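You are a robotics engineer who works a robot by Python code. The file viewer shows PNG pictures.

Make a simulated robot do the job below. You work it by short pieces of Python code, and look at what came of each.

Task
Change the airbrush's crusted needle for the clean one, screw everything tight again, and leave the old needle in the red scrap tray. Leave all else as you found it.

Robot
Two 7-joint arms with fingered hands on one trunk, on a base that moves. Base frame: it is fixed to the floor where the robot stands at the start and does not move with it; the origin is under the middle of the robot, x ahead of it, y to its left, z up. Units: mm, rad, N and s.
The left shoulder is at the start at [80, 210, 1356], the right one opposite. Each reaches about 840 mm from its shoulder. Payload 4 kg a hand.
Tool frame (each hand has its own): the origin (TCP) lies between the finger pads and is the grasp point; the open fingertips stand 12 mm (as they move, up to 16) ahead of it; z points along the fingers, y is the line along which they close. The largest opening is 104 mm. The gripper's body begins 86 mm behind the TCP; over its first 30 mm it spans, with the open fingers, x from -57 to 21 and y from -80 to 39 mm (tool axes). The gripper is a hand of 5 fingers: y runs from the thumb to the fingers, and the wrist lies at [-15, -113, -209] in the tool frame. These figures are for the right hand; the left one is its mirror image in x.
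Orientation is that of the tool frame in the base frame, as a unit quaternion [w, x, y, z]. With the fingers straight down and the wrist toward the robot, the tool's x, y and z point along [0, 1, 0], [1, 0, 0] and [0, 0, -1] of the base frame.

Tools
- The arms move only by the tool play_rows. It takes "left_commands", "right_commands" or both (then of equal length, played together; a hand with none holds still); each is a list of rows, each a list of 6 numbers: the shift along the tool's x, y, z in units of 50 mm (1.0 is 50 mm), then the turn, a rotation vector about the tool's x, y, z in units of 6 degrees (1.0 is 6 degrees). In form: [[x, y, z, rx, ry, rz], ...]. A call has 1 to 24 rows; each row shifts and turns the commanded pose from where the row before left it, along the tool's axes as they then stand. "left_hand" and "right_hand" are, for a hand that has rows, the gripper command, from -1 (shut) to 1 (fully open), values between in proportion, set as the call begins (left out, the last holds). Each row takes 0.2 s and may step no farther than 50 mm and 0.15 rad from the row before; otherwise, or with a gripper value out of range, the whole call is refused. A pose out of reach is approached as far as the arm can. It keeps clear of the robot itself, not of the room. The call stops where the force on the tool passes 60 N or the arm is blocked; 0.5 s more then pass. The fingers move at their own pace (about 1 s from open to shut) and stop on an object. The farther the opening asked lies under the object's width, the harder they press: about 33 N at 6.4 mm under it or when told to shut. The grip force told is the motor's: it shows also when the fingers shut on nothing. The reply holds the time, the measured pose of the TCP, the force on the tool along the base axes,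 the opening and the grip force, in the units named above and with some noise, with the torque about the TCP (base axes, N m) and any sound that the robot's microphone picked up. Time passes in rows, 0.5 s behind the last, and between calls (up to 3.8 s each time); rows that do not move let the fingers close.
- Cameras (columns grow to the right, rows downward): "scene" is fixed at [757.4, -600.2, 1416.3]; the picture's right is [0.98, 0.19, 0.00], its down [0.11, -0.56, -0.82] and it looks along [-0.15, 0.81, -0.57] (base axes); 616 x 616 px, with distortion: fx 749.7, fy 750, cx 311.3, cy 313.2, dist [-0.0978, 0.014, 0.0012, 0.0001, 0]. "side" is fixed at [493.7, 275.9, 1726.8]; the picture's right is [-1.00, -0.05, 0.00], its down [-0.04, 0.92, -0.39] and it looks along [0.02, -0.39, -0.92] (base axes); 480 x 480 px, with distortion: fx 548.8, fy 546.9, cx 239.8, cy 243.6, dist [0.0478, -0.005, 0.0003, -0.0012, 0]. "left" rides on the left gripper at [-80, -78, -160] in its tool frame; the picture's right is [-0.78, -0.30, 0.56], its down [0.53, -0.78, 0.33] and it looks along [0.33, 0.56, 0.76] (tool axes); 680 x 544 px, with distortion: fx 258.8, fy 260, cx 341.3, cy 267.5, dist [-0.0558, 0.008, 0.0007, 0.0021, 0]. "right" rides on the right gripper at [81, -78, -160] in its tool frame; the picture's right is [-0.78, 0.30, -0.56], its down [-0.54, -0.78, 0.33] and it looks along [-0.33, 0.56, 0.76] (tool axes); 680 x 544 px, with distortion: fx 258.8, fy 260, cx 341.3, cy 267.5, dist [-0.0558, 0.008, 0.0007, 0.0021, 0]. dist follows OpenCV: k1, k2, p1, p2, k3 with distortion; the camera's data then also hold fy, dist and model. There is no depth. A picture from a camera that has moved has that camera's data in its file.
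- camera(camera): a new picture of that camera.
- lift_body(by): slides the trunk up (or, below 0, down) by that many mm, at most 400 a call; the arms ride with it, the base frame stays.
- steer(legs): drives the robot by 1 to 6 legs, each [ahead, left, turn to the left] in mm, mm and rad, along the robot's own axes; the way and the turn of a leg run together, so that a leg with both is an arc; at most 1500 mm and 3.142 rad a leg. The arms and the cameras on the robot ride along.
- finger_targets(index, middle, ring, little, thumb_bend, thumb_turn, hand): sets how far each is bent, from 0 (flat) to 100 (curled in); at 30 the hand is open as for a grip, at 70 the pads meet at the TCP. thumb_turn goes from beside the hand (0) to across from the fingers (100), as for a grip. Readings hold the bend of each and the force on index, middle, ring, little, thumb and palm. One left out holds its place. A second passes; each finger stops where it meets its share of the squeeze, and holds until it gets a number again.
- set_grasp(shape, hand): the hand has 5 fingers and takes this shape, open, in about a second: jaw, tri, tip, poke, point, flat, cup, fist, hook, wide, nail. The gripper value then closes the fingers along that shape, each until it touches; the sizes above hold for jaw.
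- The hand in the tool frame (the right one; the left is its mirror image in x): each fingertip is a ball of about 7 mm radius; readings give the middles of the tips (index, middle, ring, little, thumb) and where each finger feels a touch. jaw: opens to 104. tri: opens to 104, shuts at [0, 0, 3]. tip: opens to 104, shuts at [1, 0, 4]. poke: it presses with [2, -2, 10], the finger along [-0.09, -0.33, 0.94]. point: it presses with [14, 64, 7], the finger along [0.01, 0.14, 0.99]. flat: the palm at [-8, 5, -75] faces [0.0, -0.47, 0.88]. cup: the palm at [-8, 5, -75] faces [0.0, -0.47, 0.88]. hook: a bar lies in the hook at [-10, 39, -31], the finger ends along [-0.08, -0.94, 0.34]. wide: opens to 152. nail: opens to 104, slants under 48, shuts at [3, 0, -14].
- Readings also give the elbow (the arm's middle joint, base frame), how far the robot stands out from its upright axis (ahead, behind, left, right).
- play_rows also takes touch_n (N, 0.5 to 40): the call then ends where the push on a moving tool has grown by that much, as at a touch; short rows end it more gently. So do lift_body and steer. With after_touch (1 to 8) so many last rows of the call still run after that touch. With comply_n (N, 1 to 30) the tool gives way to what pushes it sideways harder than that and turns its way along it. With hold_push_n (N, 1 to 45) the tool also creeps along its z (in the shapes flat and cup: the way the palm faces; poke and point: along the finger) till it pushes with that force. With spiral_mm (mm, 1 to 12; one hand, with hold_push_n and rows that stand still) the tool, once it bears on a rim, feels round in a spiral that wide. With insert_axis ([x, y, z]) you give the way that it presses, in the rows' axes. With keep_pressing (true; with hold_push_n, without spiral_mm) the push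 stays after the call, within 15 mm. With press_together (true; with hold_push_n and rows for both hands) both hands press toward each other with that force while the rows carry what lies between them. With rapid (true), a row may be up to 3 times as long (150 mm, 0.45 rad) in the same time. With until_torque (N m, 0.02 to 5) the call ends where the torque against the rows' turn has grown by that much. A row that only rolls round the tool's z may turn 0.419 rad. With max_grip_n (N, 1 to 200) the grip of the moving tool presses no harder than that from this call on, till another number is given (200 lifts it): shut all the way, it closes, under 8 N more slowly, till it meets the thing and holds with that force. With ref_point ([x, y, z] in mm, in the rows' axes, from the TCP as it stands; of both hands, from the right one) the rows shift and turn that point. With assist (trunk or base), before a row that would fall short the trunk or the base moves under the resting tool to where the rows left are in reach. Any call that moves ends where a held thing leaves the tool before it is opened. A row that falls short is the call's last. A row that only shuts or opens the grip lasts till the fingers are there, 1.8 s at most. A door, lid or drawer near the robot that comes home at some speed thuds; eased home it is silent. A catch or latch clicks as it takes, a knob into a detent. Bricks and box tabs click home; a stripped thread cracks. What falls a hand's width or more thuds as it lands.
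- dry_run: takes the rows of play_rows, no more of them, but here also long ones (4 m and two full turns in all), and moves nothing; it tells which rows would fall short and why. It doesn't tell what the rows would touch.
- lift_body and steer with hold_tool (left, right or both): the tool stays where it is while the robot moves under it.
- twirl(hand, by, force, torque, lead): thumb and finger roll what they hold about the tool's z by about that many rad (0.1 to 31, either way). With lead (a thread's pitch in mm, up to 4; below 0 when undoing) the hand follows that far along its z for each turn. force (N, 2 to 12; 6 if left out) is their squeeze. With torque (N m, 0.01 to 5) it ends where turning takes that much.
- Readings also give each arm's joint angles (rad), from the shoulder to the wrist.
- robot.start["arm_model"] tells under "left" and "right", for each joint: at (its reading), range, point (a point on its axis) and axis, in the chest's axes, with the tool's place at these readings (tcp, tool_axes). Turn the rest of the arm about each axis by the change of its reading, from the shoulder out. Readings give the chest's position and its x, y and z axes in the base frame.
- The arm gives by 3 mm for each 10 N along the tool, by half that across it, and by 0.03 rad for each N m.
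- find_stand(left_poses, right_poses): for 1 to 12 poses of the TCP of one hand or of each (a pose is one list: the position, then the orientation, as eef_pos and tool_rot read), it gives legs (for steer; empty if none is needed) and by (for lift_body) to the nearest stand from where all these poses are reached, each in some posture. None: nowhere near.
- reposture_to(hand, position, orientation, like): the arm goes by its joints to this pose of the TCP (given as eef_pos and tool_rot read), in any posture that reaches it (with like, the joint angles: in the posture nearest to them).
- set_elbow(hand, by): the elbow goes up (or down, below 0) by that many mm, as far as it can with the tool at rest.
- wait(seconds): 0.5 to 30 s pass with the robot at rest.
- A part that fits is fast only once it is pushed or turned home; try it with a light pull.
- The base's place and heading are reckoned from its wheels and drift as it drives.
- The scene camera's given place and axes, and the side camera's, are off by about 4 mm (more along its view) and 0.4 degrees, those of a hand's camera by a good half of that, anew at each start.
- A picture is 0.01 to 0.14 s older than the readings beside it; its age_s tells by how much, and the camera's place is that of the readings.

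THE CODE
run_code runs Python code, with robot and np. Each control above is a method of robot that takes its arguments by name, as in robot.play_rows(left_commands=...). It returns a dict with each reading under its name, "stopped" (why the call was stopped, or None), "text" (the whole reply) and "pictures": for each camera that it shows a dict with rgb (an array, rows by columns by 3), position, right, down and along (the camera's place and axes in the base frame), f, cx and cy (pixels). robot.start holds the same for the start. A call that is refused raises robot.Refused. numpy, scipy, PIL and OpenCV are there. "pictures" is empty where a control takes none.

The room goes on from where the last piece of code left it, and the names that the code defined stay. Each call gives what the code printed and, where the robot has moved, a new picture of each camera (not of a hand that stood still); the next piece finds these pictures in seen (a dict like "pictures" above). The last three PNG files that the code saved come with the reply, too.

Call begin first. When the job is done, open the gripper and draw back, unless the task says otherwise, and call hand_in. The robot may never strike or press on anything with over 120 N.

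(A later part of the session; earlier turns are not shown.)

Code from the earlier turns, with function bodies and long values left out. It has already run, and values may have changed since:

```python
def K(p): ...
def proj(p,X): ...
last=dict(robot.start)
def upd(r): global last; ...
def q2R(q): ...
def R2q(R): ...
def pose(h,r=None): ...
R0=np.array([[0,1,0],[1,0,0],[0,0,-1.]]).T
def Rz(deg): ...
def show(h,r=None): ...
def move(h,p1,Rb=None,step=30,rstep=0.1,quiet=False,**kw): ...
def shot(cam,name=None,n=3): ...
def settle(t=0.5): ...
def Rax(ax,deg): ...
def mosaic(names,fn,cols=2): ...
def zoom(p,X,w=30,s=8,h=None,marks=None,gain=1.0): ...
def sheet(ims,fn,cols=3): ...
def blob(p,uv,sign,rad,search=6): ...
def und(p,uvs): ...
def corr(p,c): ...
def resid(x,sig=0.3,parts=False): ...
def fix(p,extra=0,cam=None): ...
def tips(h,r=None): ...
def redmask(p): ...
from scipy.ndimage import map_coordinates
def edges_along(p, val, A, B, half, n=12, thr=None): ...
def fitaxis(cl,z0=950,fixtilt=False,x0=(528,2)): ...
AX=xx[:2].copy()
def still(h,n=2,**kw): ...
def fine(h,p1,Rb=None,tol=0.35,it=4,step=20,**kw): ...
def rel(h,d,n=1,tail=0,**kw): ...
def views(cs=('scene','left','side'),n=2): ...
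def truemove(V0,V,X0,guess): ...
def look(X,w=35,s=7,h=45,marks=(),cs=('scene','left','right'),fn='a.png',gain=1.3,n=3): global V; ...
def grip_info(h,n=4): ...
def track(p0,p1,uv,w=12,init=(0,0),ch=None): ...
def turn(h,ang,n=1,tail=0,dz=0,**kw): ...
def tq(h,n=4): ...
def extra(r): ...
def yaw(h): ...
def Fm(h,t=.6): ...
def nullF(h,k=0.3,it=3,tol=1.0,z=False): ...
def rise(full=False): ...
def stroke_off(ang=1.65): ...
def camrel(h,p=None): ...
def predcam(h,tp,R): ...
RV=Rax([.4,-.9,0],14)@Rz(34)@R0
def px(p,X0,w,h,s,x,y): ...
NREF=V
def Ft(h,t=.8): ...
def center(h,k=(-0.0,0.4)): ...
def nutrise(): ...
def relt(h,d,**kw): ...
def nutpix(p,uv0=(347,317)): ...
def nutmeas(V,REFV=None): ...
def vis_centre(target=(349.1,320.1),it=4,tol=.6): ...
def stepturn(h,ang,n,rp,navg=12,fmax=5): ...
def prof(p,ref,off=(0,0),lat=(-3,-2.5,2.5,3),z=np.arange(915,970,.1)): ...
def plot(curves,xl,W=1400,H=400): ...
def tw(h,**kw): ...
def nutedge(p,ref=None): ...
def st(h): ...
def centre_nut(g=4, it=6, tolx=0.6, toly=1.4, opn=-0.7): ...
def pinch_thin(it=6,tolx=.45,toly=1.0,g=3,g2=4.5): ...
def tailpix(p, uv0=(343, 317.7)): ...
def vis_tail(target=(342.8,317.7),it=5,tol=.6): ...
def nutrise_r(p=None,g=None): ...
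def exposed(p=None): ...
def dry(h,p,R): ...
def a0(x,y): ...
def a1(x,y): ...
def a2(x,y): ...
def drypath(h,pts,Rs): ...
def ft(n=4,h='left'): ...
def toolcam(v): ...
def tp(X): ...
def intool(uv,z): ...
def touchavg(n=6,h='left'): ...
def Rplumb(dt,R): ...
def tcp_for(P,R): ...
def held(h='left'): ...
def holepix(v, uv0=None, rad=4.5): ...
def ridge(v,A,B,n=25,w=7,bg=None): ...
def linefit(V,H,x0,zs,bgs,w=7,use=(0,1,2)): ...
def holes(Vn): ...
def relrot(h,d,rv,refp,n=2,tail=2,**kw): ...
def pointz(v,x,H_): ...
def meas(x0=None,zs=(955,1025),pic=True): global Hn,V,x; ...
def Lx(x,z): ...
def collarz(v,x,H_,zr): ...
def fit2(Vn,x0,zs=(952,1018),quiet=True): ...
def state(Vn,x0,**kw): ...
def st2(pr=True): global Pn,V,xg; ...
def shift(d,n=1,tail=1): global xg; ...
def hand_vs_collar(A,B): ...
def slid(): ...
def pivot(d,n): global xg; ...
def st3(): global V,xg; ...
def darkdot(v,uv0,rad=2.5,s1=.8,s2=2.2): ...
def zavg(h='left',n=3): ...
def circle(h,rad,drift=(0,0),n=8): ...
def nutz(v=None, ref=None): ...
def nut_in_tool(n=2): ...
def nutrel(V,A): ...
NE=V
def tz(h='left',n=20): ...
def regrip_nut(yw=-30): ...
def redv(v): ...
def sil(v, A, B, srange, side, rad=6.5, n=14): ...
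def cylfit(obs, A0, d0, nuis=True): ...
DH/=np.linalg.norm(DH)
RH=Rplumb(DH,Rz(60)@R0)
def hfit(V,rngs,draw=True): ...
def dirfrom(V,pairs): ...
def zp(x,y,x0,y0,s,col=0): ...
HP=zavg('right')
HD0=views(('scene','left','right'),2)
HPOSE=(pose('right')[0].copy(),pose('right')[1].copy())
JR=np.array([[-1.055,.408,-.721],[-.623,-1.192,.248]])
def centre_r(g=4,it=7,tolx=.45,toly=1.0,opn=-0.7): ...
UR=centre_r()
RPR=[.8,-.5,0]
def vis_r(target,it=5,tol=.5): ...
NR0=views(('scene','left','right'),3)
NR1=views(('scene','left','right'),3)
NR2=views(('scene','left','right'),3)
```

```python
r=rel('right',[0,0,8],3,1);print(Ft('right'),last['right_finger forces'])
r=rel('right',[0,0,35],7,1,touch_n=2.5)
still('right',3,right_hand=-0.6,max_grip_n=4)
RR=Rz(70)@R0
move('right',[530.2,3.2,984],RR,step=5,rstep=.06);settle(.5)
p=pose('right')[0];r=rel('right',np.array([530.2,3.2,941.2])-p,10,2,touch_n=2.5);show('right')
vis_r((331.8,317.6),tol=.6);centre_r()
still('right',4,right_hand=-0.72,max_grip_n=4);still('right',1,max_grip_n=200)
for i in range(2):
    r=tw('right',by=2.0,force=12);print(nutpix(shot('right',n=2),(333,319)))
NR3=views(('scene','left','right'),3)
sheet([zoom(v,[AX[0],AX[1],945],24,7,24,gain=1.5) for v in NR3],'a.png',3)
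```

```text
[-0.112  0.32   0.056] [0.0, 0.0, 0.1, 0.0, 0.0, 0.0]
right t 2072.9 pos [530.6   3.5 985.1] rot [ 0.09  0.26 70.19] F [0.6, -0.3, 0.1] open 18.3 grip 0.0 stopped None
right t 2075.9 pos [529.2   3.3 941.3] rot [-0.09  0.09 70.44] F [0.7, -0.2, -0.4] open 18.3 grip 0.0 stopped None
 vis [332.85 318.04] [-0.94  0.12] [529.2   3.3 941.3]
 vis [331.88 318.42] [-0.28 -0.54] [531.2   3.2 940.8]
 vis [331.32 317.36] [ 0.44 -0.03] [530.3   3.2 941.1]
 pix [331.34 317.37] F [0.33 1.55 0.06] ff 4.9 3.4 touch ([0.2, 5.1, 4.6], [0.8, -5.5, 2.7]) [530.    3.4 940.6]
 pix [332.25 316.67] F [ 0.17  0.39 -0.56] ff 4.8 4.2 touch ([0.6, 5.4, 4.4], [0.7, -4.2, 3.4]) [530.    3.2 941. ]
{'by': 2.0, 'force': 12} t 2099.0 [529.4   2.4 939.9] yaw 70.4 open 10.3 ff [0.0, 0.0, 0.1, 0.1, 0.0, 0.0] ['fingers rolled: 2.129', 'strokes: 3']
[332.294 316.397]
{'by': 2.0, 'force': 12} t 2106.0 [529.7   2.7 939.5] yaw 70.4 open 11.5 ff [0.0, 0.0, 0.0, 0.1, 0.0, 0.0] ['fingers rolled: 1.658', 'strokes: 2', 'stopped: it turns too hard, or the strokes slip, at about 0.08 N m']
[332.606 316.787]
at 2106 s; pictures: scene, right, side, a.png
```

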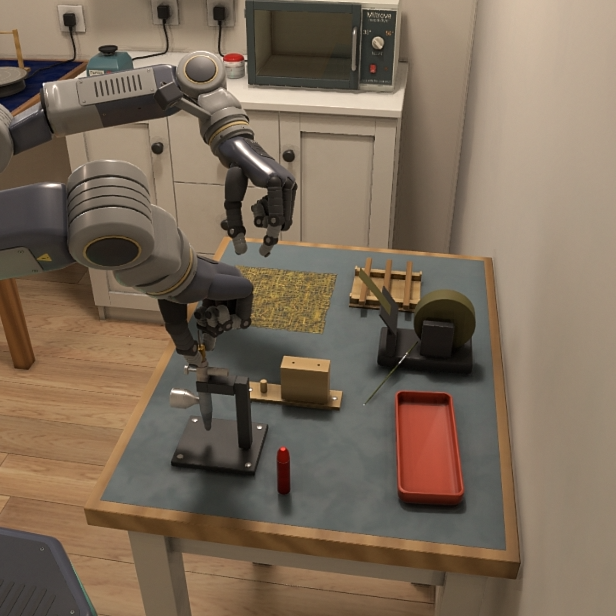

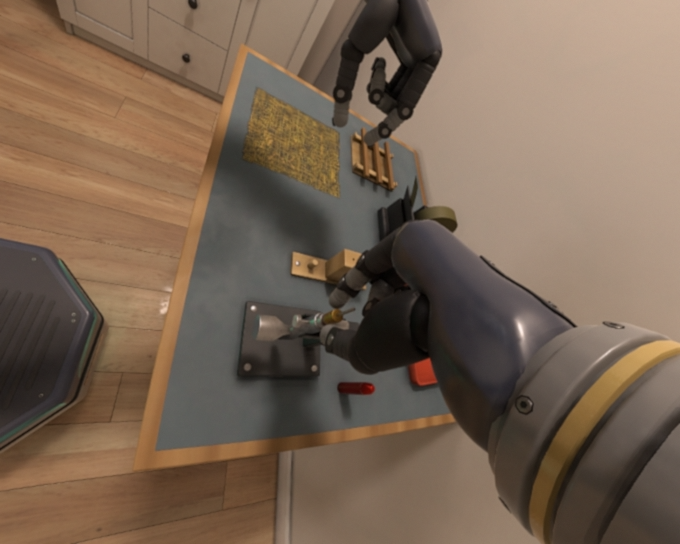

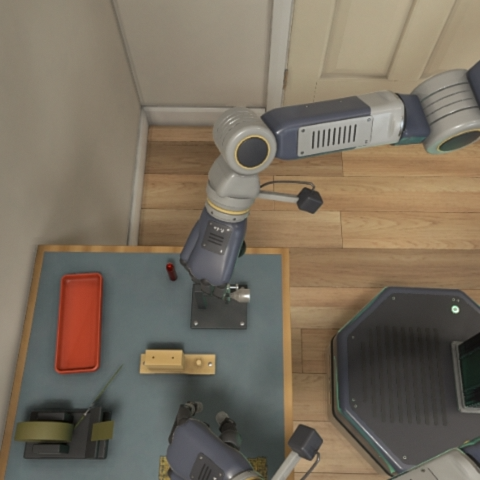

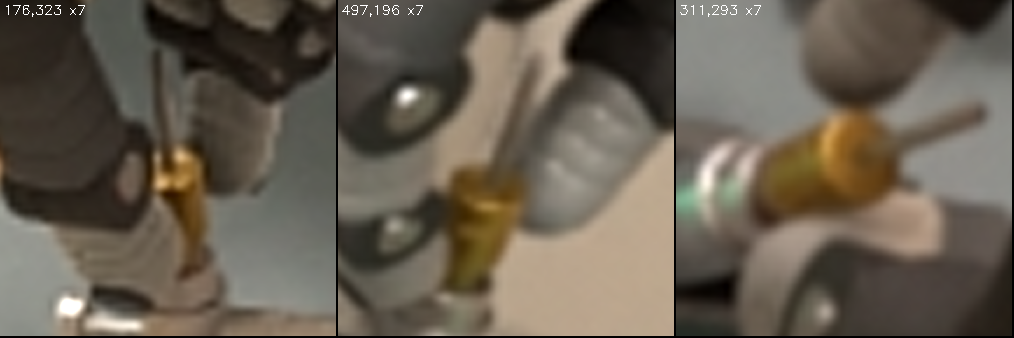

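```python
rel('right',[0,0,1.5],1,2);vis_r((331.7,317.4),tol=.6)
for i in range(2):
    r=tw('right',by=2.0,force=12);print(nutpix(shot('right',n=2),(333,319)))
still('right',3,right_hand=-0.6,max_grip_n=4)
def right_to_RV():
    r=rel('right',[0,0,1000-pose('right')[0][2]],10,1,touch_n=2.5)
    move('right',[510,-112,1000],Rz(45)@R0,step=20,rstep=.08)
    move('right',NREF[2]['poseR'][0],NREF[2]['poseR'][1],step=15,rstep=.06);settle(.5)
right_to_RV()
move('left',NREF[1]['poseL'][0],NREF[1]['poseL'][1],step=15,rstep=.08);settle(.5)
V=views(('scene','left','right'),6);NF=V
nutmeas(V);print();nutmeas(V,NE)
sheet([zoom(v,[AX[0],AX[1],941],14,12,15,gain=1.3) for v in NREF+NE+V],'a.png',3)
```

```text
vis [331.39 317.24] [ 0.29 -0.02] [530.9   3.2 942.5]
{'by': 2.0, 'force': 12} t 2113.8 [530.8   3.1 942.6] yaw 70.3 open 14.7 ff [0.1, 0.0, 0.0, 0.0, 0.0, 0.0] ['fingers rolled: 1.431', 'strokes: 2', 'stopped: it turns too hard, or the strokes slip, at about 0.11 N m']
[331.124 317.31 ]
{'by': 2.0, 'force': 12} t 2123.1 [531.    3.2 942.3] yaw 70.4 open 13.4 ff [0.1, 0.1, 0.1, 0.1, 0.0, 0.0] ['fingers rolled: 2.374', 'strokes: 3']
[331.23  317.537]
right t 2128.5 pos [ 509.3 -112.9 1001.5] rot [ 0.33 -0.17 45.08] F [-0.8, -0.5, -0.8] open 21.4 grip 0.0 stopped None
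right t 2131.3 pos [ 498.1 -110.6  886.8] rot [  1.73 -13.93  33.97] F [-0.6, -0.3, -0.5] open 21.4 grip 0.1 stopped None
left t 2132.9 pos [538.  189.  959.2] rot [-29.83  -5.44 -19.78] F [-0.3, 0.1, 0.3] open 19.8 grip 0.1 stopped None
scene nut [-0.067 -0.174] tail [-0.072 -1.707] body [ 0.003 -0.008] nut rise mm 0.23 tail rise 2.23
left nut [ 0.477 -1.212] tail [-1.27   2.879] body [ 0.325 -1.202] nut rise mm 0.07 tail rise -5.03
right nut [ 3.715 -3.438] tail [ 3.899 -3.733] body [ 3.909 -2.872] nut rise mm 0.26 tail rise 0.54

scene nut [-0.027 -0.023] tail [-0.444  0.011] body [ 0.004 -0.013] nut rise mm 0.02 tail rise 0.03
left nut [-1.492 -0.002] tail [-1.865  0.171] body [-1.734  0.143] nut rise mm 0.25 tail rise -0.08
right nut [ 3.56 -3.87] tail [ 4.014 -4.348] body [ 3.411 -3.855] nut rise mm 0.08 tail rise 0.61
at 2133 s; pictures: scene, right, left, side, a.png
```

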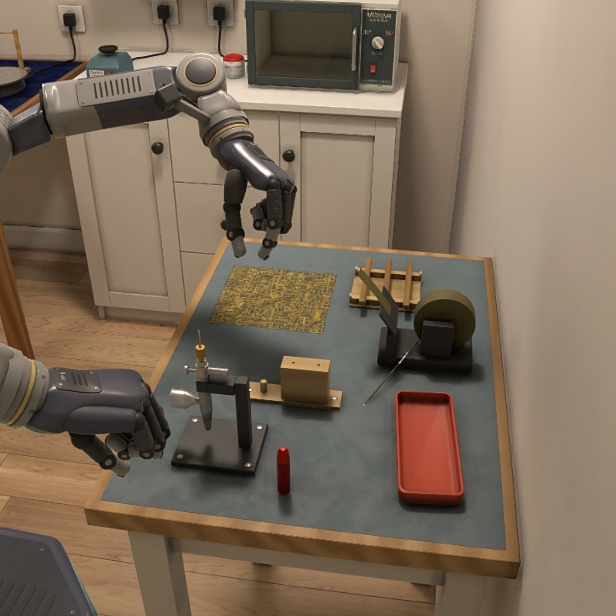

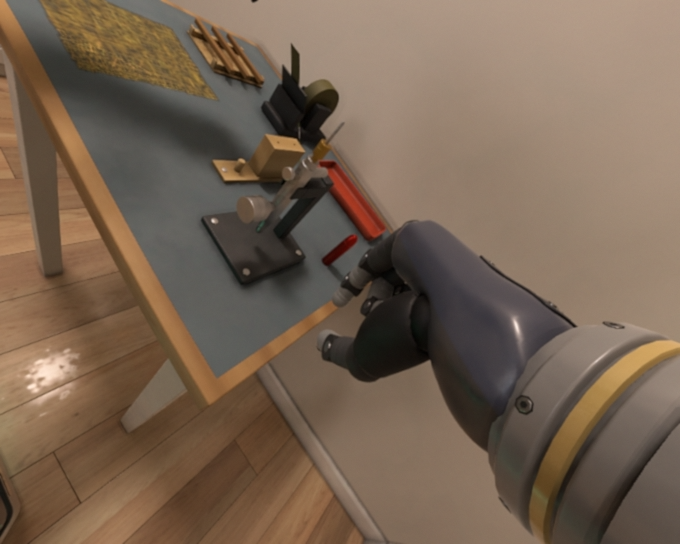

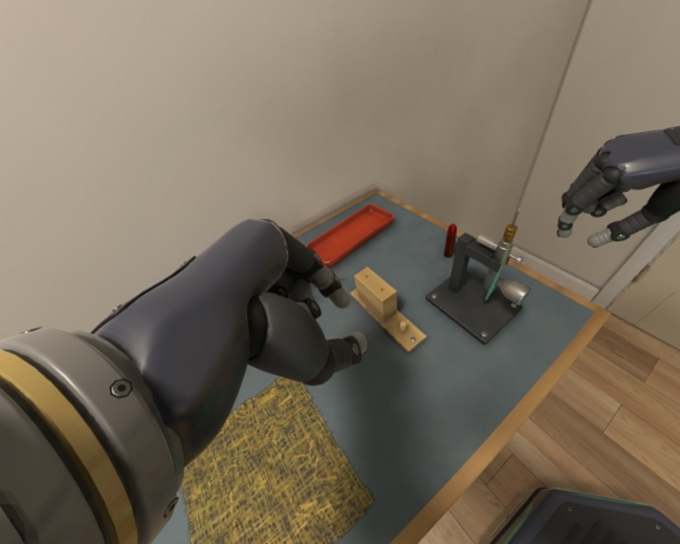

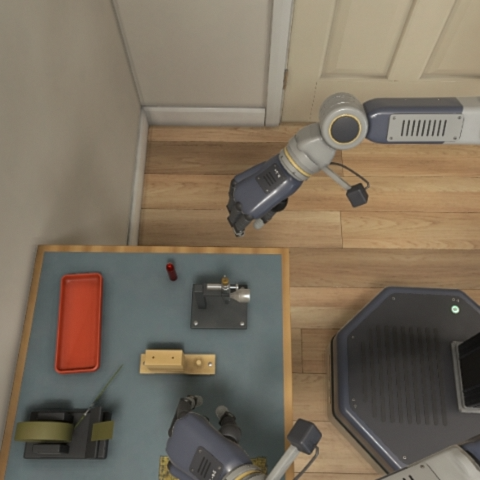

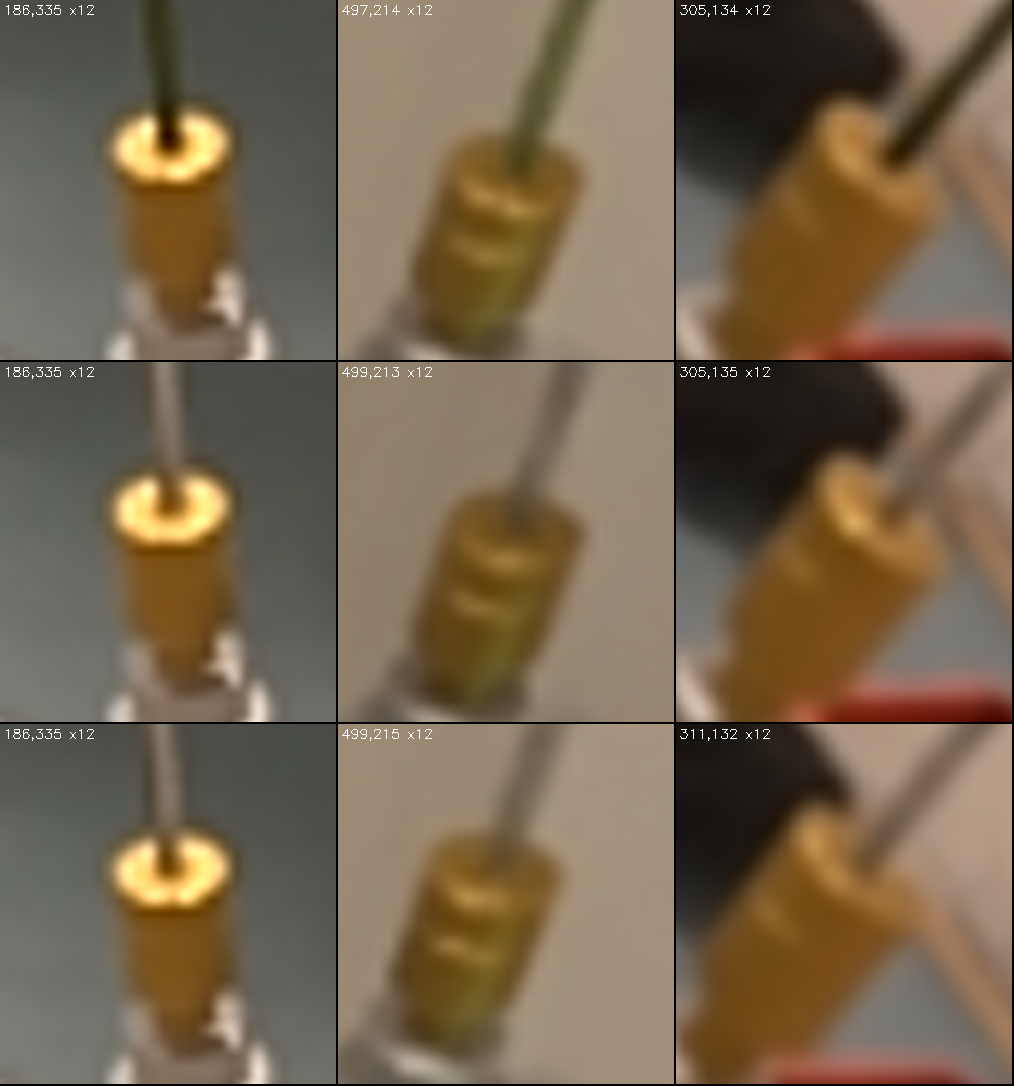

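```python
np.set_printoptions(linewidth=200)
for nm,v in (('NREF',NREF[0]),('NE',NE[0]),('NF',NF[0])):
    g=v['rgbf'][...,1];print(nm)
    print(g[342:353,195:206].round().astype(int))
def rim(v):
    g=v['rgbf'][...,1];out=[]
    for x in range(197,204):
        col=g[347:354,x];top=col[:3].max();lo=col[-2:].mean();i=col[:3].argmax();out.append(347+i+((col[i:]-lo)/(top-lo)).clip(-.2,1).sum())
    return np.array(out)
a=rim(NREF[0]);print((rim(NE[0])-a).round(2),(rim(NF[0])-a).round(2))
```

```text
NREF
[[ 67  68  68  62  39  44  62  63  62  63  63]
 [ 69  68  65  63  34  38  60  59  58  61  63]
 [ 67  67  77  92  27  39 101 101  74  58  61]
 [ 71 105 149 181  41  45 152 185 153  91  58]
 [ 93 163 175 171  34  25 113 179 180 141  64]
 [112 182 172 150  67  53 123 177 180 130  65]
 [ 89 149 173 171 138 141 166 192 161  82  63]
 [ 70  76 122 147 140 179 175 114  65  60  67]
 [ 75  65  60  61  57  64  63  57  57  65  68]
 [ 78  73  62  59  59  59  60  60  62  67  70]
 [ 78  75  66  64  62  62  62  62  62  63  67]]
NE
[[ 67  67  66  66  72  82  67  60  61  61  61]
 [ 68  66  64  64  68  77  67  58  57  60  63]
 [ 66  67  76  92  61  73  97 103  76  57  60]
 [ 70 105 150 180  80  72 133 185 156  92  58]
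 [ 93 166 177 171  78  62 111 176 178 138  64]
 [102 181 174 152  83  82 124 174 179 132  66]
 [ 90 158 177 172 150 148 165 196 158  84  66]
 [ 71  86 123 160 154 162 162 123  66  62  65]
 [ 75  68  60  64  60  62  63  60  58  64  72]
 [ 78  73  64  62  61  61  60  61  62  67  68]
 [ 79  76  67  65  64  64  63  63  62  66  69]]
NF
[[ 70  69  68  56  79  82  64  62  64  64  64]
 [ 71  70  67  62  72  77  66  59  59  63  65]
 [ 70  69  78  93  65  78 115 103  78  61  63]
 [ 74 106 149 170  68  82 164 184 156  93  61]
 [101 164 173 162  62  66 129 174 179 142  65]
 [109 183 171 154  82  77 129 174 180 141  66]
 [ 87 148 172 168 154 144 169 189 152  83  64]
 [ 73  80 122 170 167 142 180 130  65  60  71]
 [ 76  66  60  64  62  56  65  58  54  64  72]
 [ 80  71  62  61  60  59  58  59  59  66  69]
 [ 82  75  68  66  63  63  62  61  60  62  67]]
[-0.01  0.13  0.03 -0.04 -0.05  0.07  0.01] [-0.03  0.23  0.04 -0.14 -0.    0.15 -0.07]
at 2133 s; pictures: none, as the robot has not moved
```

```python
move('right',[515,-135,940],Rplumb(DH,Rz(45)@R0),step=15,rstep=.06)
still('right',1,max_grip_n=200)
upd(robot.set_grasp(shape='tri',hand='right'));still('right',8,right_hand=-0.45,max_grip_n=200);still('right',1,max_grip_n=3)
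move('right',[625,-80,935],RH,step=15,rstep=.06)
move('right',HPOSE[0]+[0,0,50],RH,step=10,rstep=.06);settle(.5)
move('right',HPOSE[0]+[0,0,22],RH,step=6,rstep=.06,touch_n=2);settle(.5)
V=look(HP+[0,0,0],34,5,36,gain=1.5,marks=[pose('right')[0]+[0,0,-5]])
print(last['right_fingertips'])
```

```text
right t 2134.9 pos [ 513.9 -134.   943.5] rot [ 3.08 -2.91 45.16] F [0.5, -0.3, -0.5] open 21.4 grip 0.1 stopped None
right t 2141.8 pos [624.8 -79.  934.3] rot [ 3.23 -2.38 59.93] F [-0.1, 0.2, 0.0] open 28.4 grip 0.1 stopped None
right t 2143.4 pos [629.1 -48.6 888.4] rot [ 3.31 -2.29 59.93] F [-0.7, 0.4, -0.2] open 28.4 grip 0.1 stopped None
right t 2146.1 pos [630.5 -47.4 862.9] rot [ 3.39 -2.88 59.81] F [-0.5, -0.2, 0.6] open 28.4 grip 0.0 stopped None
[[7.8, 20.3, 3.1], [-9.1, 20.8, 4.2], [-25.1, -7.2, -54.3], [-35.9, -7.8, -60.8], [-0.1, -22.2, 3.2]]
at 2147 s; pictures: scene, right, side, a.png
```

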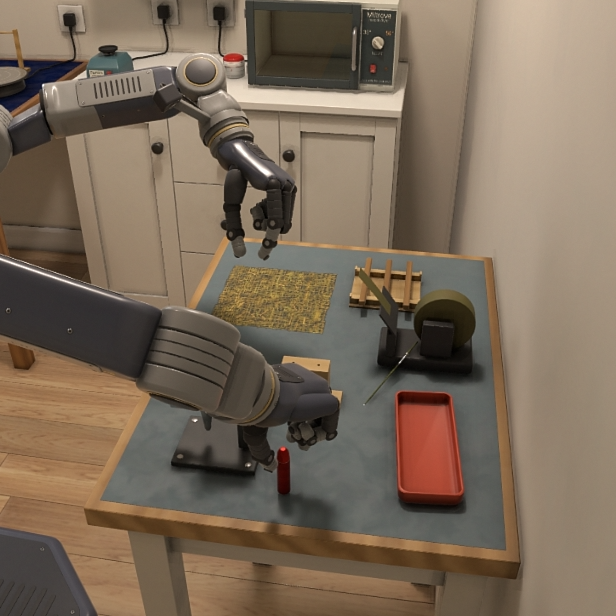

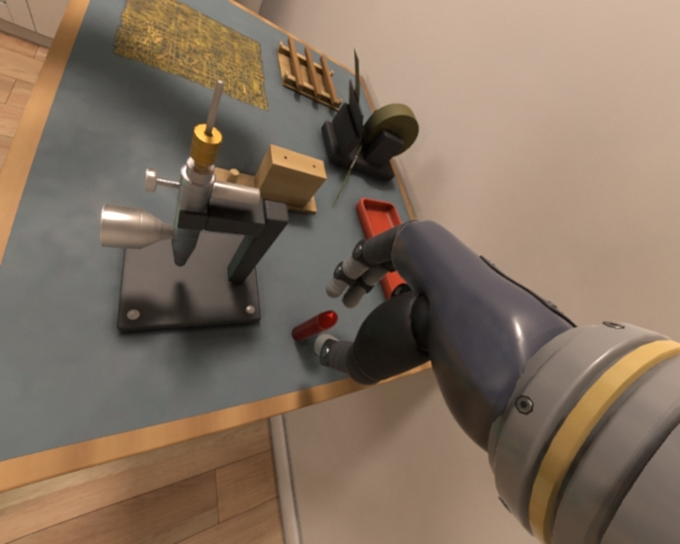

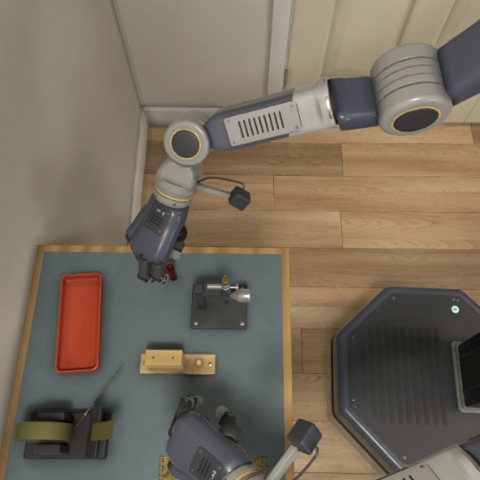

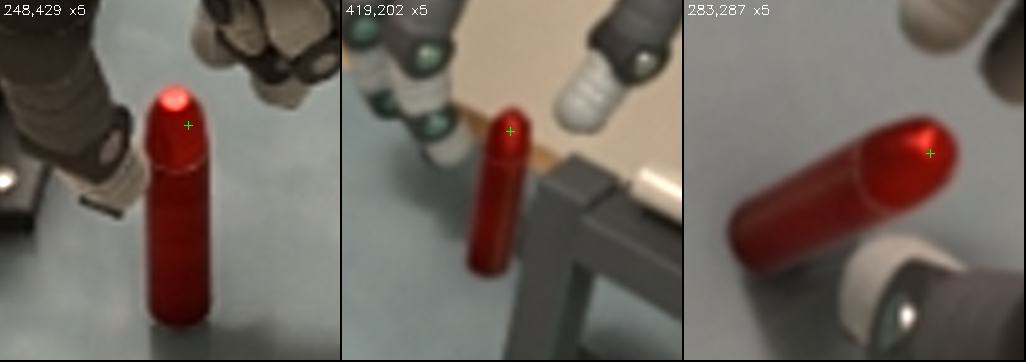

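```python
p=pose('right')[0];r=rel('right',np.array([628,-47.8,840.])-p,8,2,touch_n=2);show('right')
for i in range(5):
    v=fix(shot('right',n=2));p=zavg('right',2)
    d=track(HD0[2],v,(349,311),8,ch=(1,-1,0));dz=p[2]-839.8
    e=np.linalg.solve(JR[:,:2]*1.12,d-JR[:,2]*dz*1.12);print(p,d,e)
    if np.linalg.norm(e)<.6 and abs(dz)<1: break
    rel('right',pose('right')[1]@np.r_[.7*e,0]+[0,0,-.7*dz],1,2)
sheet([zoom(a,(331,320),34,6,30,gain=1.5) for a in (HD0[2],v)],'a.png',2)
```

```text
right t 2148.8 pos [627.4 -46.2 840.2] rot [ 3.31 -2.8  59.81] F [-0.5, -0.5, 0.4] open 28.4 grip 0.0 stopped None
[627.4  -46.3  840.15] [1.347 2.454] [-1.715 -0.869]
[627.1 -47.  840.1] [-0.046  1.107] [-0.384 -0.566]
[626.9 -49.3 839.9] [-0.251 -1.988] [0.605 1.194]
[628.3 -47.5 839.9] [-0.983  0.214] [ 0.59  -0.448]
[629.75 -48.4  839.35] [-0.289 -0.897] [0.645 0.241]
at 2156 s; pictures: scene, right, side, a.png
```

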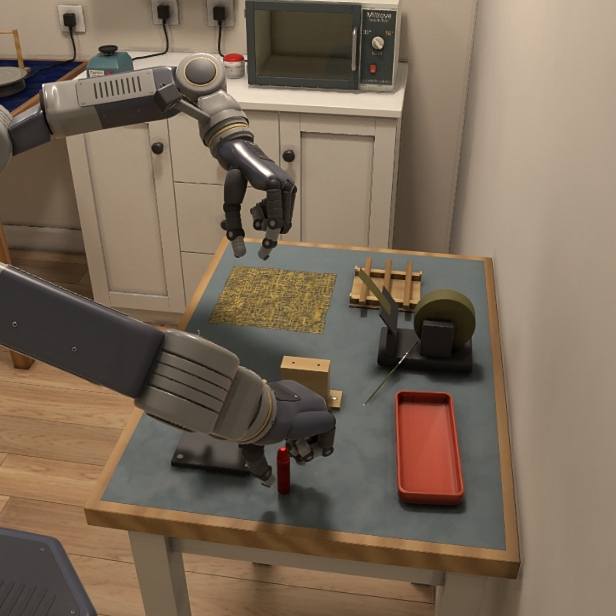

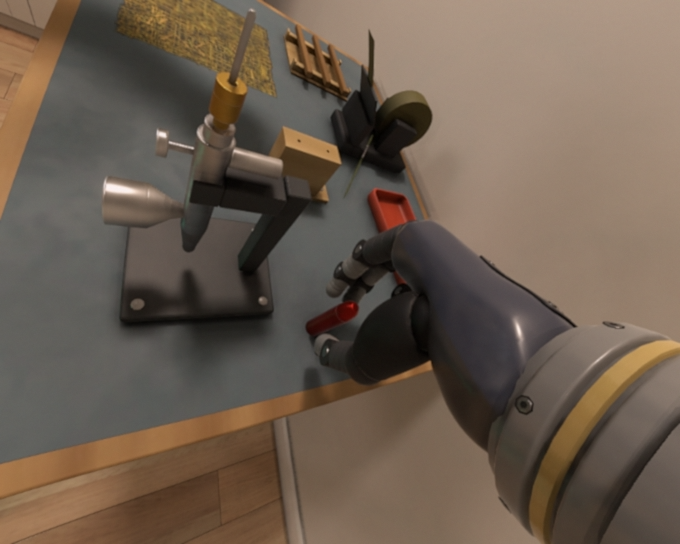

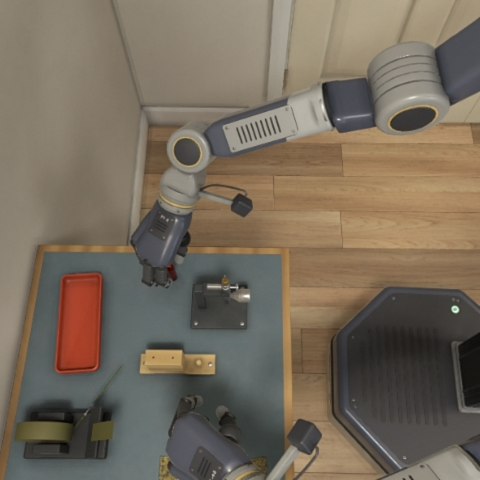

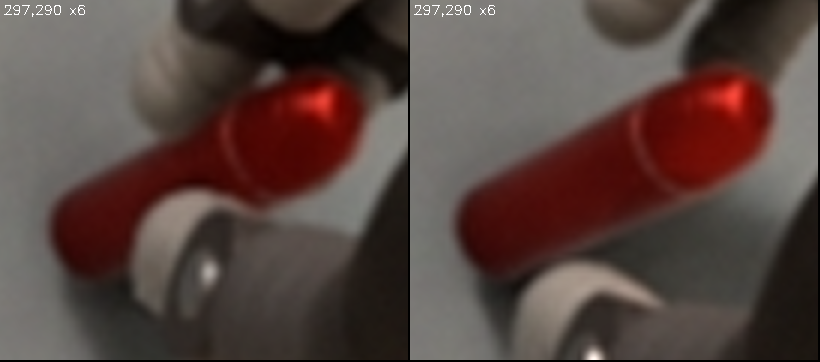

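```python
still('right',8,right_hand=-0.7,max_grip_n=3);print(last['right_finger forces'])
still('right',10,right_hand=-1,max_grip_n=3);print(last['right_finger forces'],last.get('right_touch'))
still('right',6,right_hand=-1,max_grip_n=7);print(last['right_finger forces'],last.get('right_touch'),Fm('right'))
rel('right',[0,0,14],5,2);settle(1.5);print(last['right_finger forces'],last.get('right_touch'),last['right_fingertips'])
V=views(('scene','left','right'),3);HG=V
p=pose('right')[0]
sheet([zoom(v,p+[0,0,-8],30,6,34,gain=1.5) for v in V],'a.png',3)
```

```text
[0.0, 0.0, 0.0, 0.0, 0.1, 0.1]
[1.3, 1.9, 0.1, 0.0, 2.6, 0.0] [[4.0, 5.8, 3.7], [-4.8, 6.1, 4.1], None, None, [-0.2, -6.2, 3.0]]
[2.8, 3.2, 0.0, 0.0, 6.0, 0.0] [[5.0, 5.1, 2.7], [-4.8, 5.0, 3.5], None, None, [-0.6, -6.7, 2.9]] [ 0.03  0.2  -0.19]
[2.4, 3.8, 0.0, 0.0, 6.0, 0.0] [[5.4, 5.2, 4.1], [-6.4, 5.5, 3.4], None, None, [-1.1, -5.7, 2.9]] [[7.7, 9.4, 4.3], [-8.4, 9.4, 3.6], [-24.3, -3.7, -66.8], [-36.8, -6.3, -71.2], [-0.7, -11.4, 3.2]]
at 2165 s; pictures: scene, right, side, a.png
```

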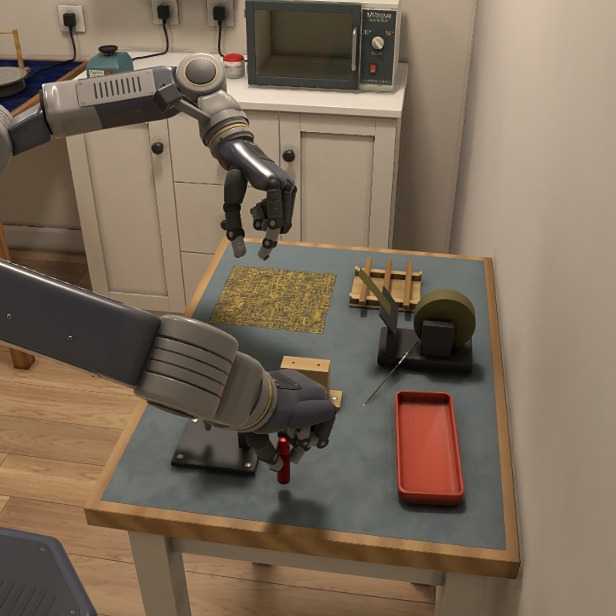

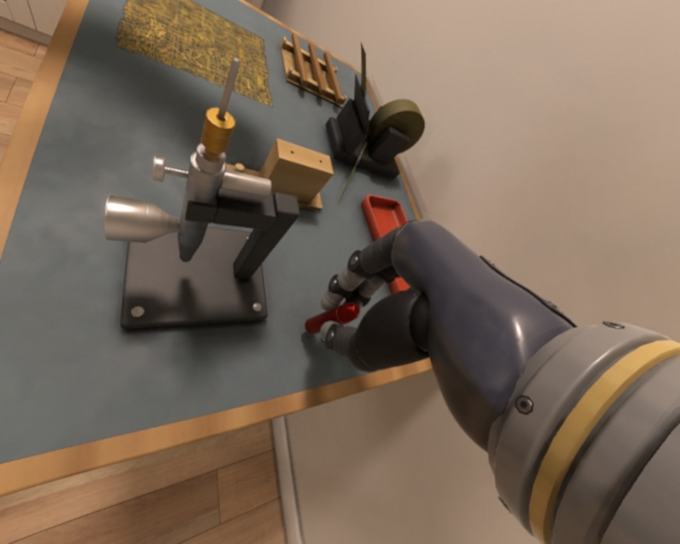

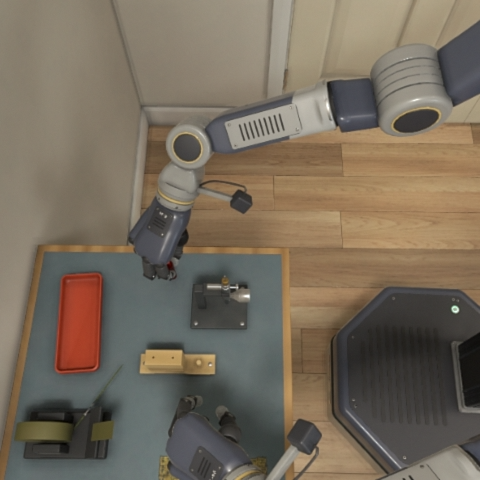

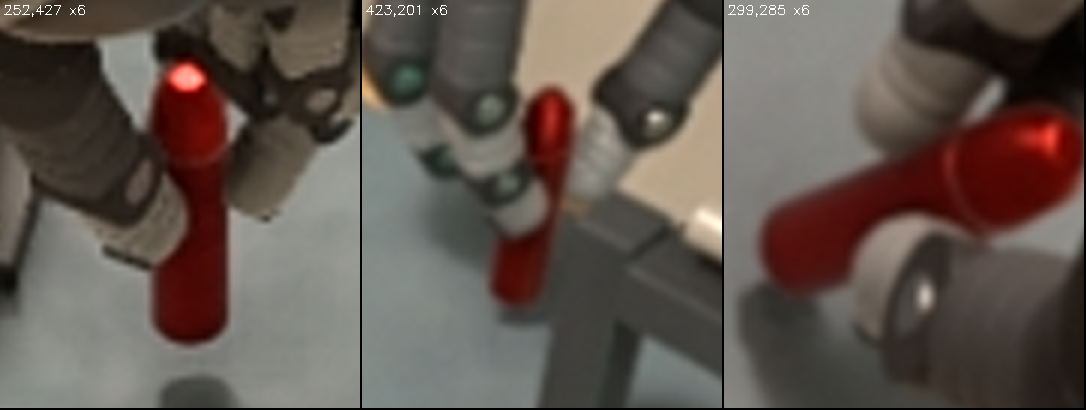

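```python
s=dirfrom(HG,[(zp(187,100,252,427,6),zp(190,322,252,427,6)),(zp(551,110,423,201,6,362),zp(514,290,423,201,6,362)),(zp(1036,160,299,285,6,724),zp(797,257,299,285,6,724))])
dw=np.r_[s,-1];DH2=pose('right')[1].T@dw;DH2/=np.linalg.norm(DH2);print(DH2)
LV=np.diag([1,-1,1.])@RV@np.diag([-1,1,1.])
move('left',[505,160,940],LV,step=15,rstep=.08);move('left',[496,125,895],LV,step=10,rstep=.08)
RH2=Rplumb(DH2,Rz(75)@R0)
move('right',[620,-55,1020],Rplumb(DH2,Rz(60)@R0),step=10,rstep=.05)
move('right',np.array([529.6,3.3,1018])-RH2@[-.3,1,3.5]*[1,1,0],RH2,step=8,rstep=.05);settle(.5)
print(last['right_finger forces'])
V=views(('scene','left','right'),3)
sheet([zoom(v,[AX[0],AX[1],975],34,5,44,gain=1.4) for v in V],'a.png',3)
```

```text
each cam lean deg [0.5 1.3 2.4] normals [[-0.97, -0.22], [0.83, 0.55], [-0.27, 0.96]]
mouth leans toward (deg) [-0.6  2.5]
[ 0.007 -0.034  0.999]
left t 2167.4 pos [504.7 161.9 940.7] rot [ -1.65 -13.85 -34.12] F [0.2, 1.2, 0.2] open 19.8 grip 0.1 stopped None
left t 2169.1 pos [498.2 124.8 893.6] rot [ -1.48 -14.18 -33.55] F [0.4, -0.1, 1.2] open 19.8 grip 0.0 stopped None
right t 2173.5 pos [ 620.2  -53.7 1019.5] rot [ 0.85 -1.87 60.09] F [0.2, -1.0, -0.5] open 7.4 grip 7.2 stopped None
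right t 2176.8 pos [ 526.8    2.7 1017.4] rot [ 0.87 -1.74 74.93] F [0.1, -0.3, 0.0] open 7.4 grip 6.5 stopped None
[2.4, 4.5, 0.0, 0.0, 6.2, 0.0]
at 2177 s; pictures: scene, right, left, side, a.png
```

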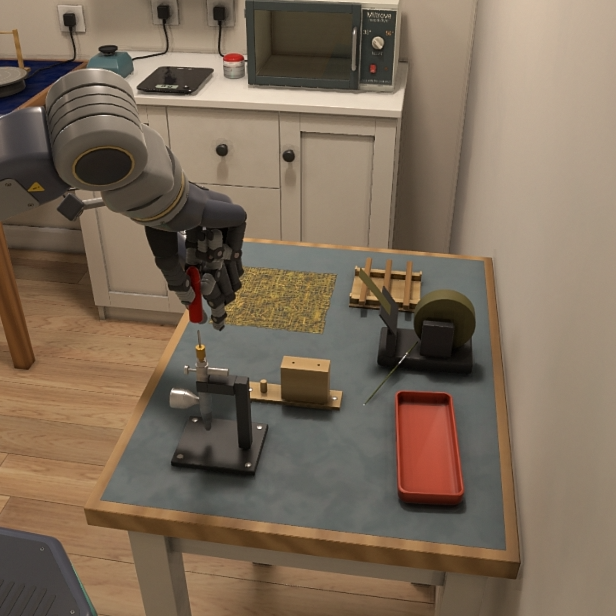

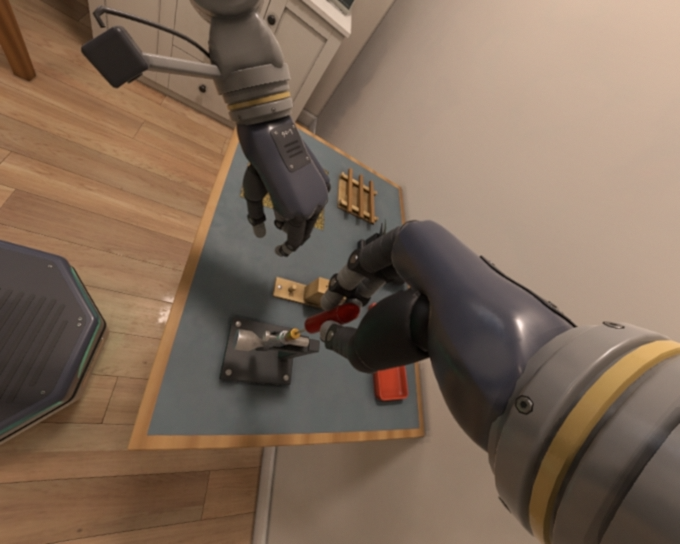

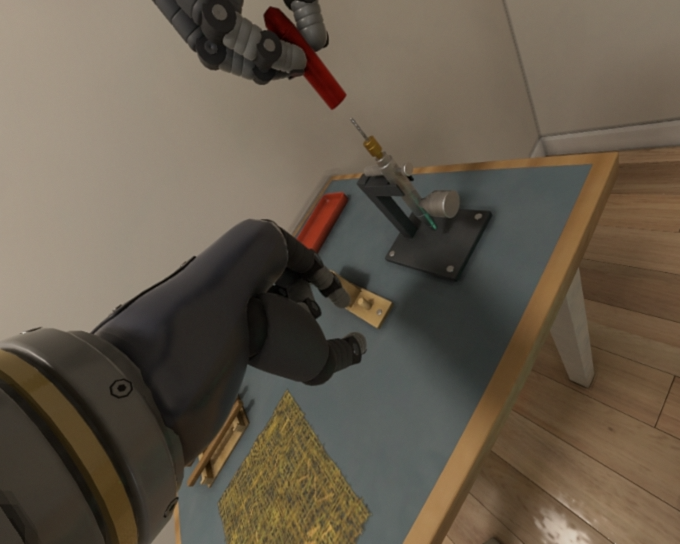

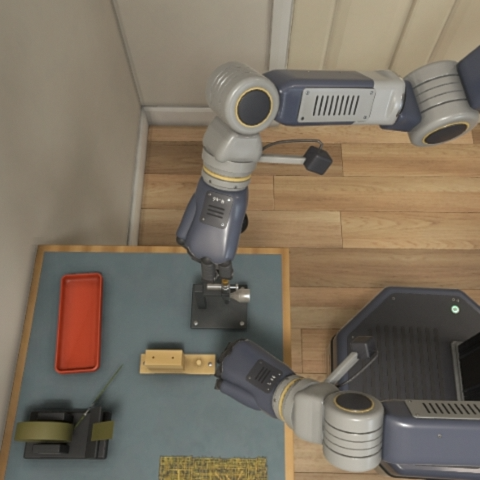

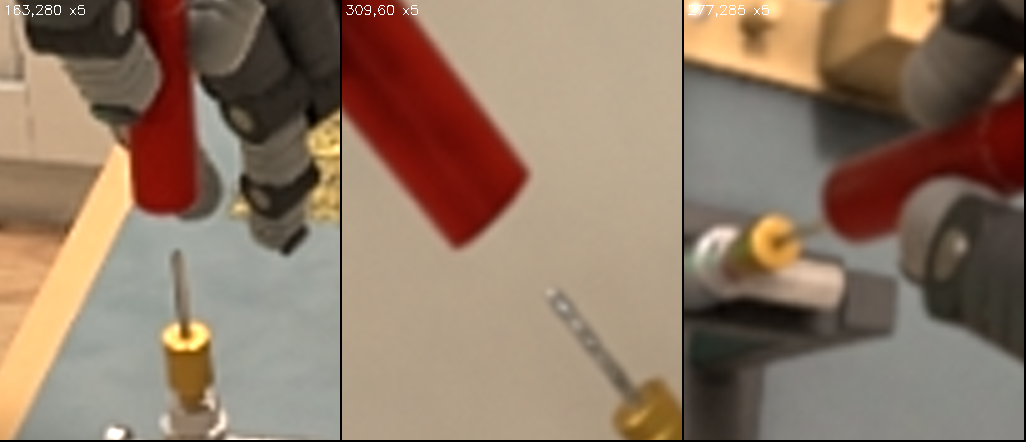

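```python
from scipy.ndimage import gaussian_filter1d as g1
def band(v,X,d,rad,val,m=3.5):
    # lateral centre (mm) and width of a band that is high in val, round the axis point X
    nn=np.cross(d,X-v['position']);nn/=np.linalg.norm(nn);t=np.arange(-rad-m,rad+m,.05)
    q=np.mean([map_coordinates(val,proj(v,X+k*d+t[:,None]*nn).T[::-1],order=1) for k in(-.7,0,.7)],0);dq=np.gradient(g1(q,5))
    h=len(t)//2;a=t[:h][dq[:h].argmax()];b=t[h:][dq[h:].argmin()];return (a+b)/2,b-a,nn
def redness(v): f=v['rgbf'];return (f[...,0]-2*f[...,1])/(f[...,0]+15)
def hmeas(V,zm,ref=None,prior=(0,0),pr=True):
    # V = scene, left; zm = mouth height; returns offset at the mouth and lean
    Z=np.array([0,0,1.]);rows=[];rhs=[];info=[]
    for k,v in enumerate(V[:2]):
        if ref is None:
            f=v['rgbf'];c0=np.median([band(v,np.array([AX[0],AX[1],z]),Z,4.75,(f[...,0]-f[...,2])/(f[...,0]+10))[0] for z in(936,938,940)])
        else:
            a=ref[0][k];tb=track(a,v,proj(a,[AX[0]-5,AX[1],908]),9,init=proj(v,[AX[0],AX[1],908])-proj(a,[AX[0],AX[1],908]))
            dd=tb-(proj(v,[AX[0]-5,AX[1],908])-proj(a,[AX[0]-5,AX[1],908]));X=np.array([AX[0],AX[1],920.]);nn=np.cross(Z,X-v['position']);nn/=np.linalg.norm(nn);j=proj(v,X+nn)-proj(v,X);jz=proj(v,X+Z)-proj(v,X)
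            c0=ref[1][k]+np.linalg.solve(np.c_[j,jz],dd)[0]
        info.append(c0);val=-v['rgbf'][...,1] if k==1 and zm>950 else redness(v);cs=[]
        for z in np.linspace(zm+3,zm+(15 if k==0 else 24),8):
            X=np.array([AX[0]+prior[0],AX[1]+prior[1],z]);c,w,nn=band(v,X,Z,6.6,val,4.5)
            if 12<w<15.2: rows.append([nn[0],nn[1],nn[0]*(z-zm),nn[1]*(z-zm)]);rhs.append(c+nn[:2]@np.array(prior)-c0);cs.append(round(rhs[-1],2))
        if pr: print('  ',v['cam'],'nut c',round(c0,2),nn[:2].round(2),cs)
    s=np.linalg.lstsq(np.array(rows),np.array(rhs),rcond=None)[0]
    print('mouth off',s[:2].round(2),'top leans (deg)',np.degrees(s[2:]).round(1),'tcp',V[0]['poseR'][0]);return s,info
s,c0=hmeas(V,978,prior=(-2,0));HREF2=(V,c0)
```

```text
scene nut c -0.2 [-0.93 -0.36] [np.float64(1.62), np.float64(1.49), np.float64(1.39), np.float64(1.42), np.float64(1.54), np.float64(1.44), np.float64(1.27), np.float64(1.19)]
   left nut c 1.9 [0.55 0.83] [np.float64(-0.16), np.float64(-0.16), np.float64(-0.18), np.float64(-0.16), np.float64(-0.18), np.float64(-0.13), np.float64(-0.16), np.float64(-0.16)]
mouth off [-2.29  1.32] top leans (deg) [ 2.2 -1.4] tcp [ 527.1    2.7 1017.7]
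at 2177 s; pictures: none, as the robot has not moved
```

```python
rel('right',[2.0,-1.1,-8],3,1)
r=rel('right',[0,0,-20],8,2,touch_n=2);print(r['stopped'])
V=views(('scene','left','right'),3);zm=pose('right')[0][2]-39.7
s,_=hmeas(V,zm)
for v in V[:2]:
    print(v['cam'],[np.round(band(v,np.array([AX[0],AX[1],z]),np.array([0,0,1.]),r_,redness(v),4)[:2],2).tolist() for z,r_ in ((zm+5,6.6),(zm+12,6.6),(zm+45,6.6),(zm+50,6.4),(zm+55,5.8))])
sheet([zoom(v,[AX[0],AX[1],975],40,5,48,gain=1.4) for v in V],'a.png',3)
```

```text
None
   scene nut c -0.07 [-0.93 -0.36] [np.float64(-1.17), np.float64(-0.95), np.float64(-1.02), np.float64(-1.15), np.float64(-1.25), np.float64(-1.37), np.float64(-1.47), np.float64(-1.57)]
   left nut c 1.98 [0.55 0.84] [np.float64(-0.27), np.float64(-0.2), np.float64(-0.22), np.float64(-0.22), np.float64(-0.2), np.float64(-0.17), np.float64(-0.22), np.float64(-0.17)]
mouth off [ 1.35 -1.19] top leans (deg) [ 3.6 -2.2] tcp [531.8  -0.1 988.4]
scene [[-1.02, 13.55], [-1.47, 13.55], [-4.07, 9.25], [-4.0, 9.9], [-3.1, 10.3]]
left [[1.75, 13.2], [1.75, 13.1], [-0.47, 8.85], [0.65, 10.4], [1.83, 11.65]]
at 2180 s; pictures: scene, right, side, a.png
```

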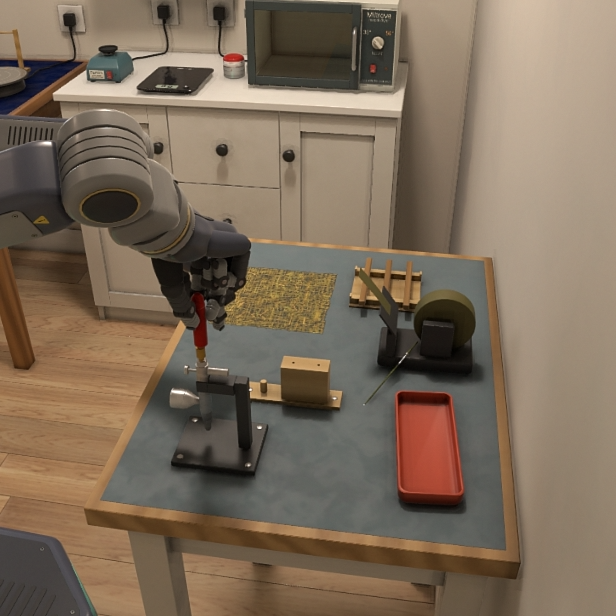

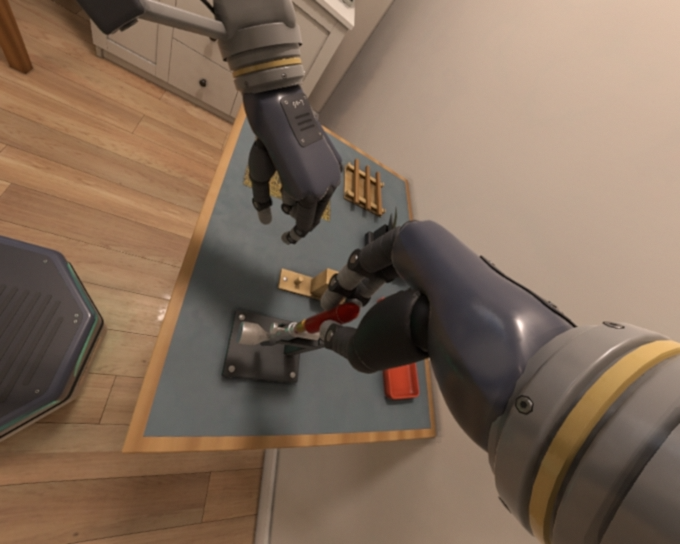

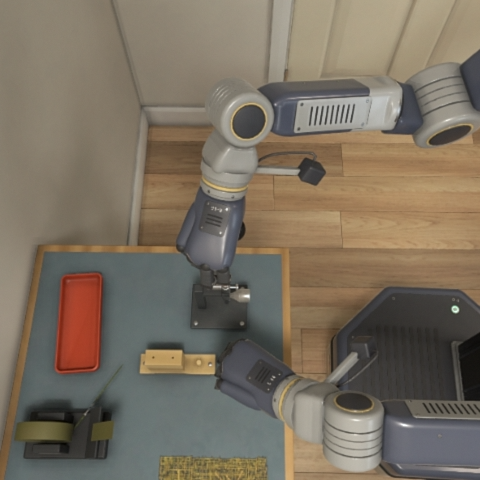

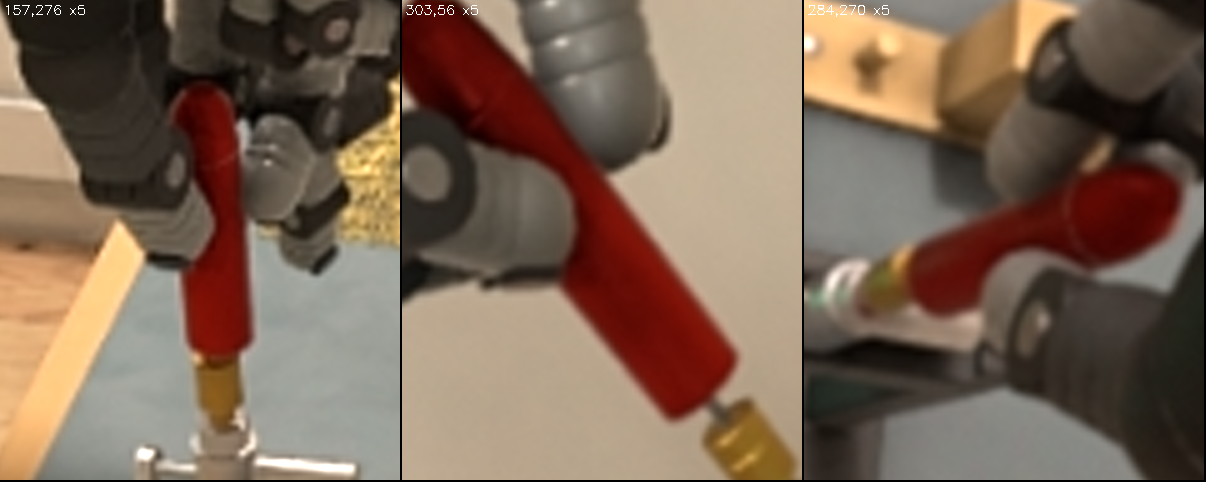

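```python
def hm2(ref=None,pr=False):
    global V
    V=views(('scene','left','right'),3);zm=pose('right')[0][2]-39.7
    s,c0=hmeas(V,zm,ref=ref,pr=pr);Z=np.array([0,0,1.]);A=[];b=[]
    for k,v in enumerate(V[:2]):
        c1,w1,nn=band(v,np.array([AX[0],AX[1],zm+6]),Z,6.6,redness(v),4);c2,w2,_=band(v,np.array([AX[0],AX[1],zm+55]),Z,5.6,redness(v),4);A.append(nn[:2]);b.append((c2-c1)/49)
    t=np.linalg.solve(A,b);print('   lean from cap',np.degrees(t).round(1),np.degrees(b).round(1),'ff',last['right_finger forces']);return s[:2],t,c0
def mouth_t(): return np.array([0,1,3.5])+36.2*pose('right')[1].T@[0,0,-1]
def fixlean(o,t,dz=0,k=1.):
    # rotate so that the top comes over the mouth
    return relrot('right',np.r_[-k*o,dz],[t[1],-t[0],0],mouth_t(),n=3,tail=2)
fixlean(s[:2],np.radians([3.3,-2.2]),k=.8)
o,t,c0=hm2();HREF2=(V,c0)
for i in range(3):
    if np.linalg.norm(o)<.6 and np.linalg.norm(t)<.025: break
    fixlean(o,t*.7 if np.linalg.norm(t)>.025 else t*0,k=.6);o,t,c0=hm2();HREF2=(V,c0)
sheet([zoom(v,[AX[0],AX[1],965],34,5,44,gain=1.4) for v in V],'a.png',3)
```

```text
mouth off [ 1.12 -0.19] top leans (deg) [-3.5  2.3] tcp [528.    3.2 987. ]
   lean from cap [ 0.4 -0.3] [-0.3  0. ] ff [2.7, 4.1, 0.0, 0.0, 6.2, 0.0]
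mouth off [ 0.19 -0.42] top leans (deg) [-2.8  2.1] tcp [526.5   3.5 988.9]
   lean from cap [ 0.5 -0.1] [-0.4  0.2] ff [2.4, 4.6, 0.0, 0.0, 6.2, 0.0]
at 2183 s; pictures: scene, right, side, a.png
```

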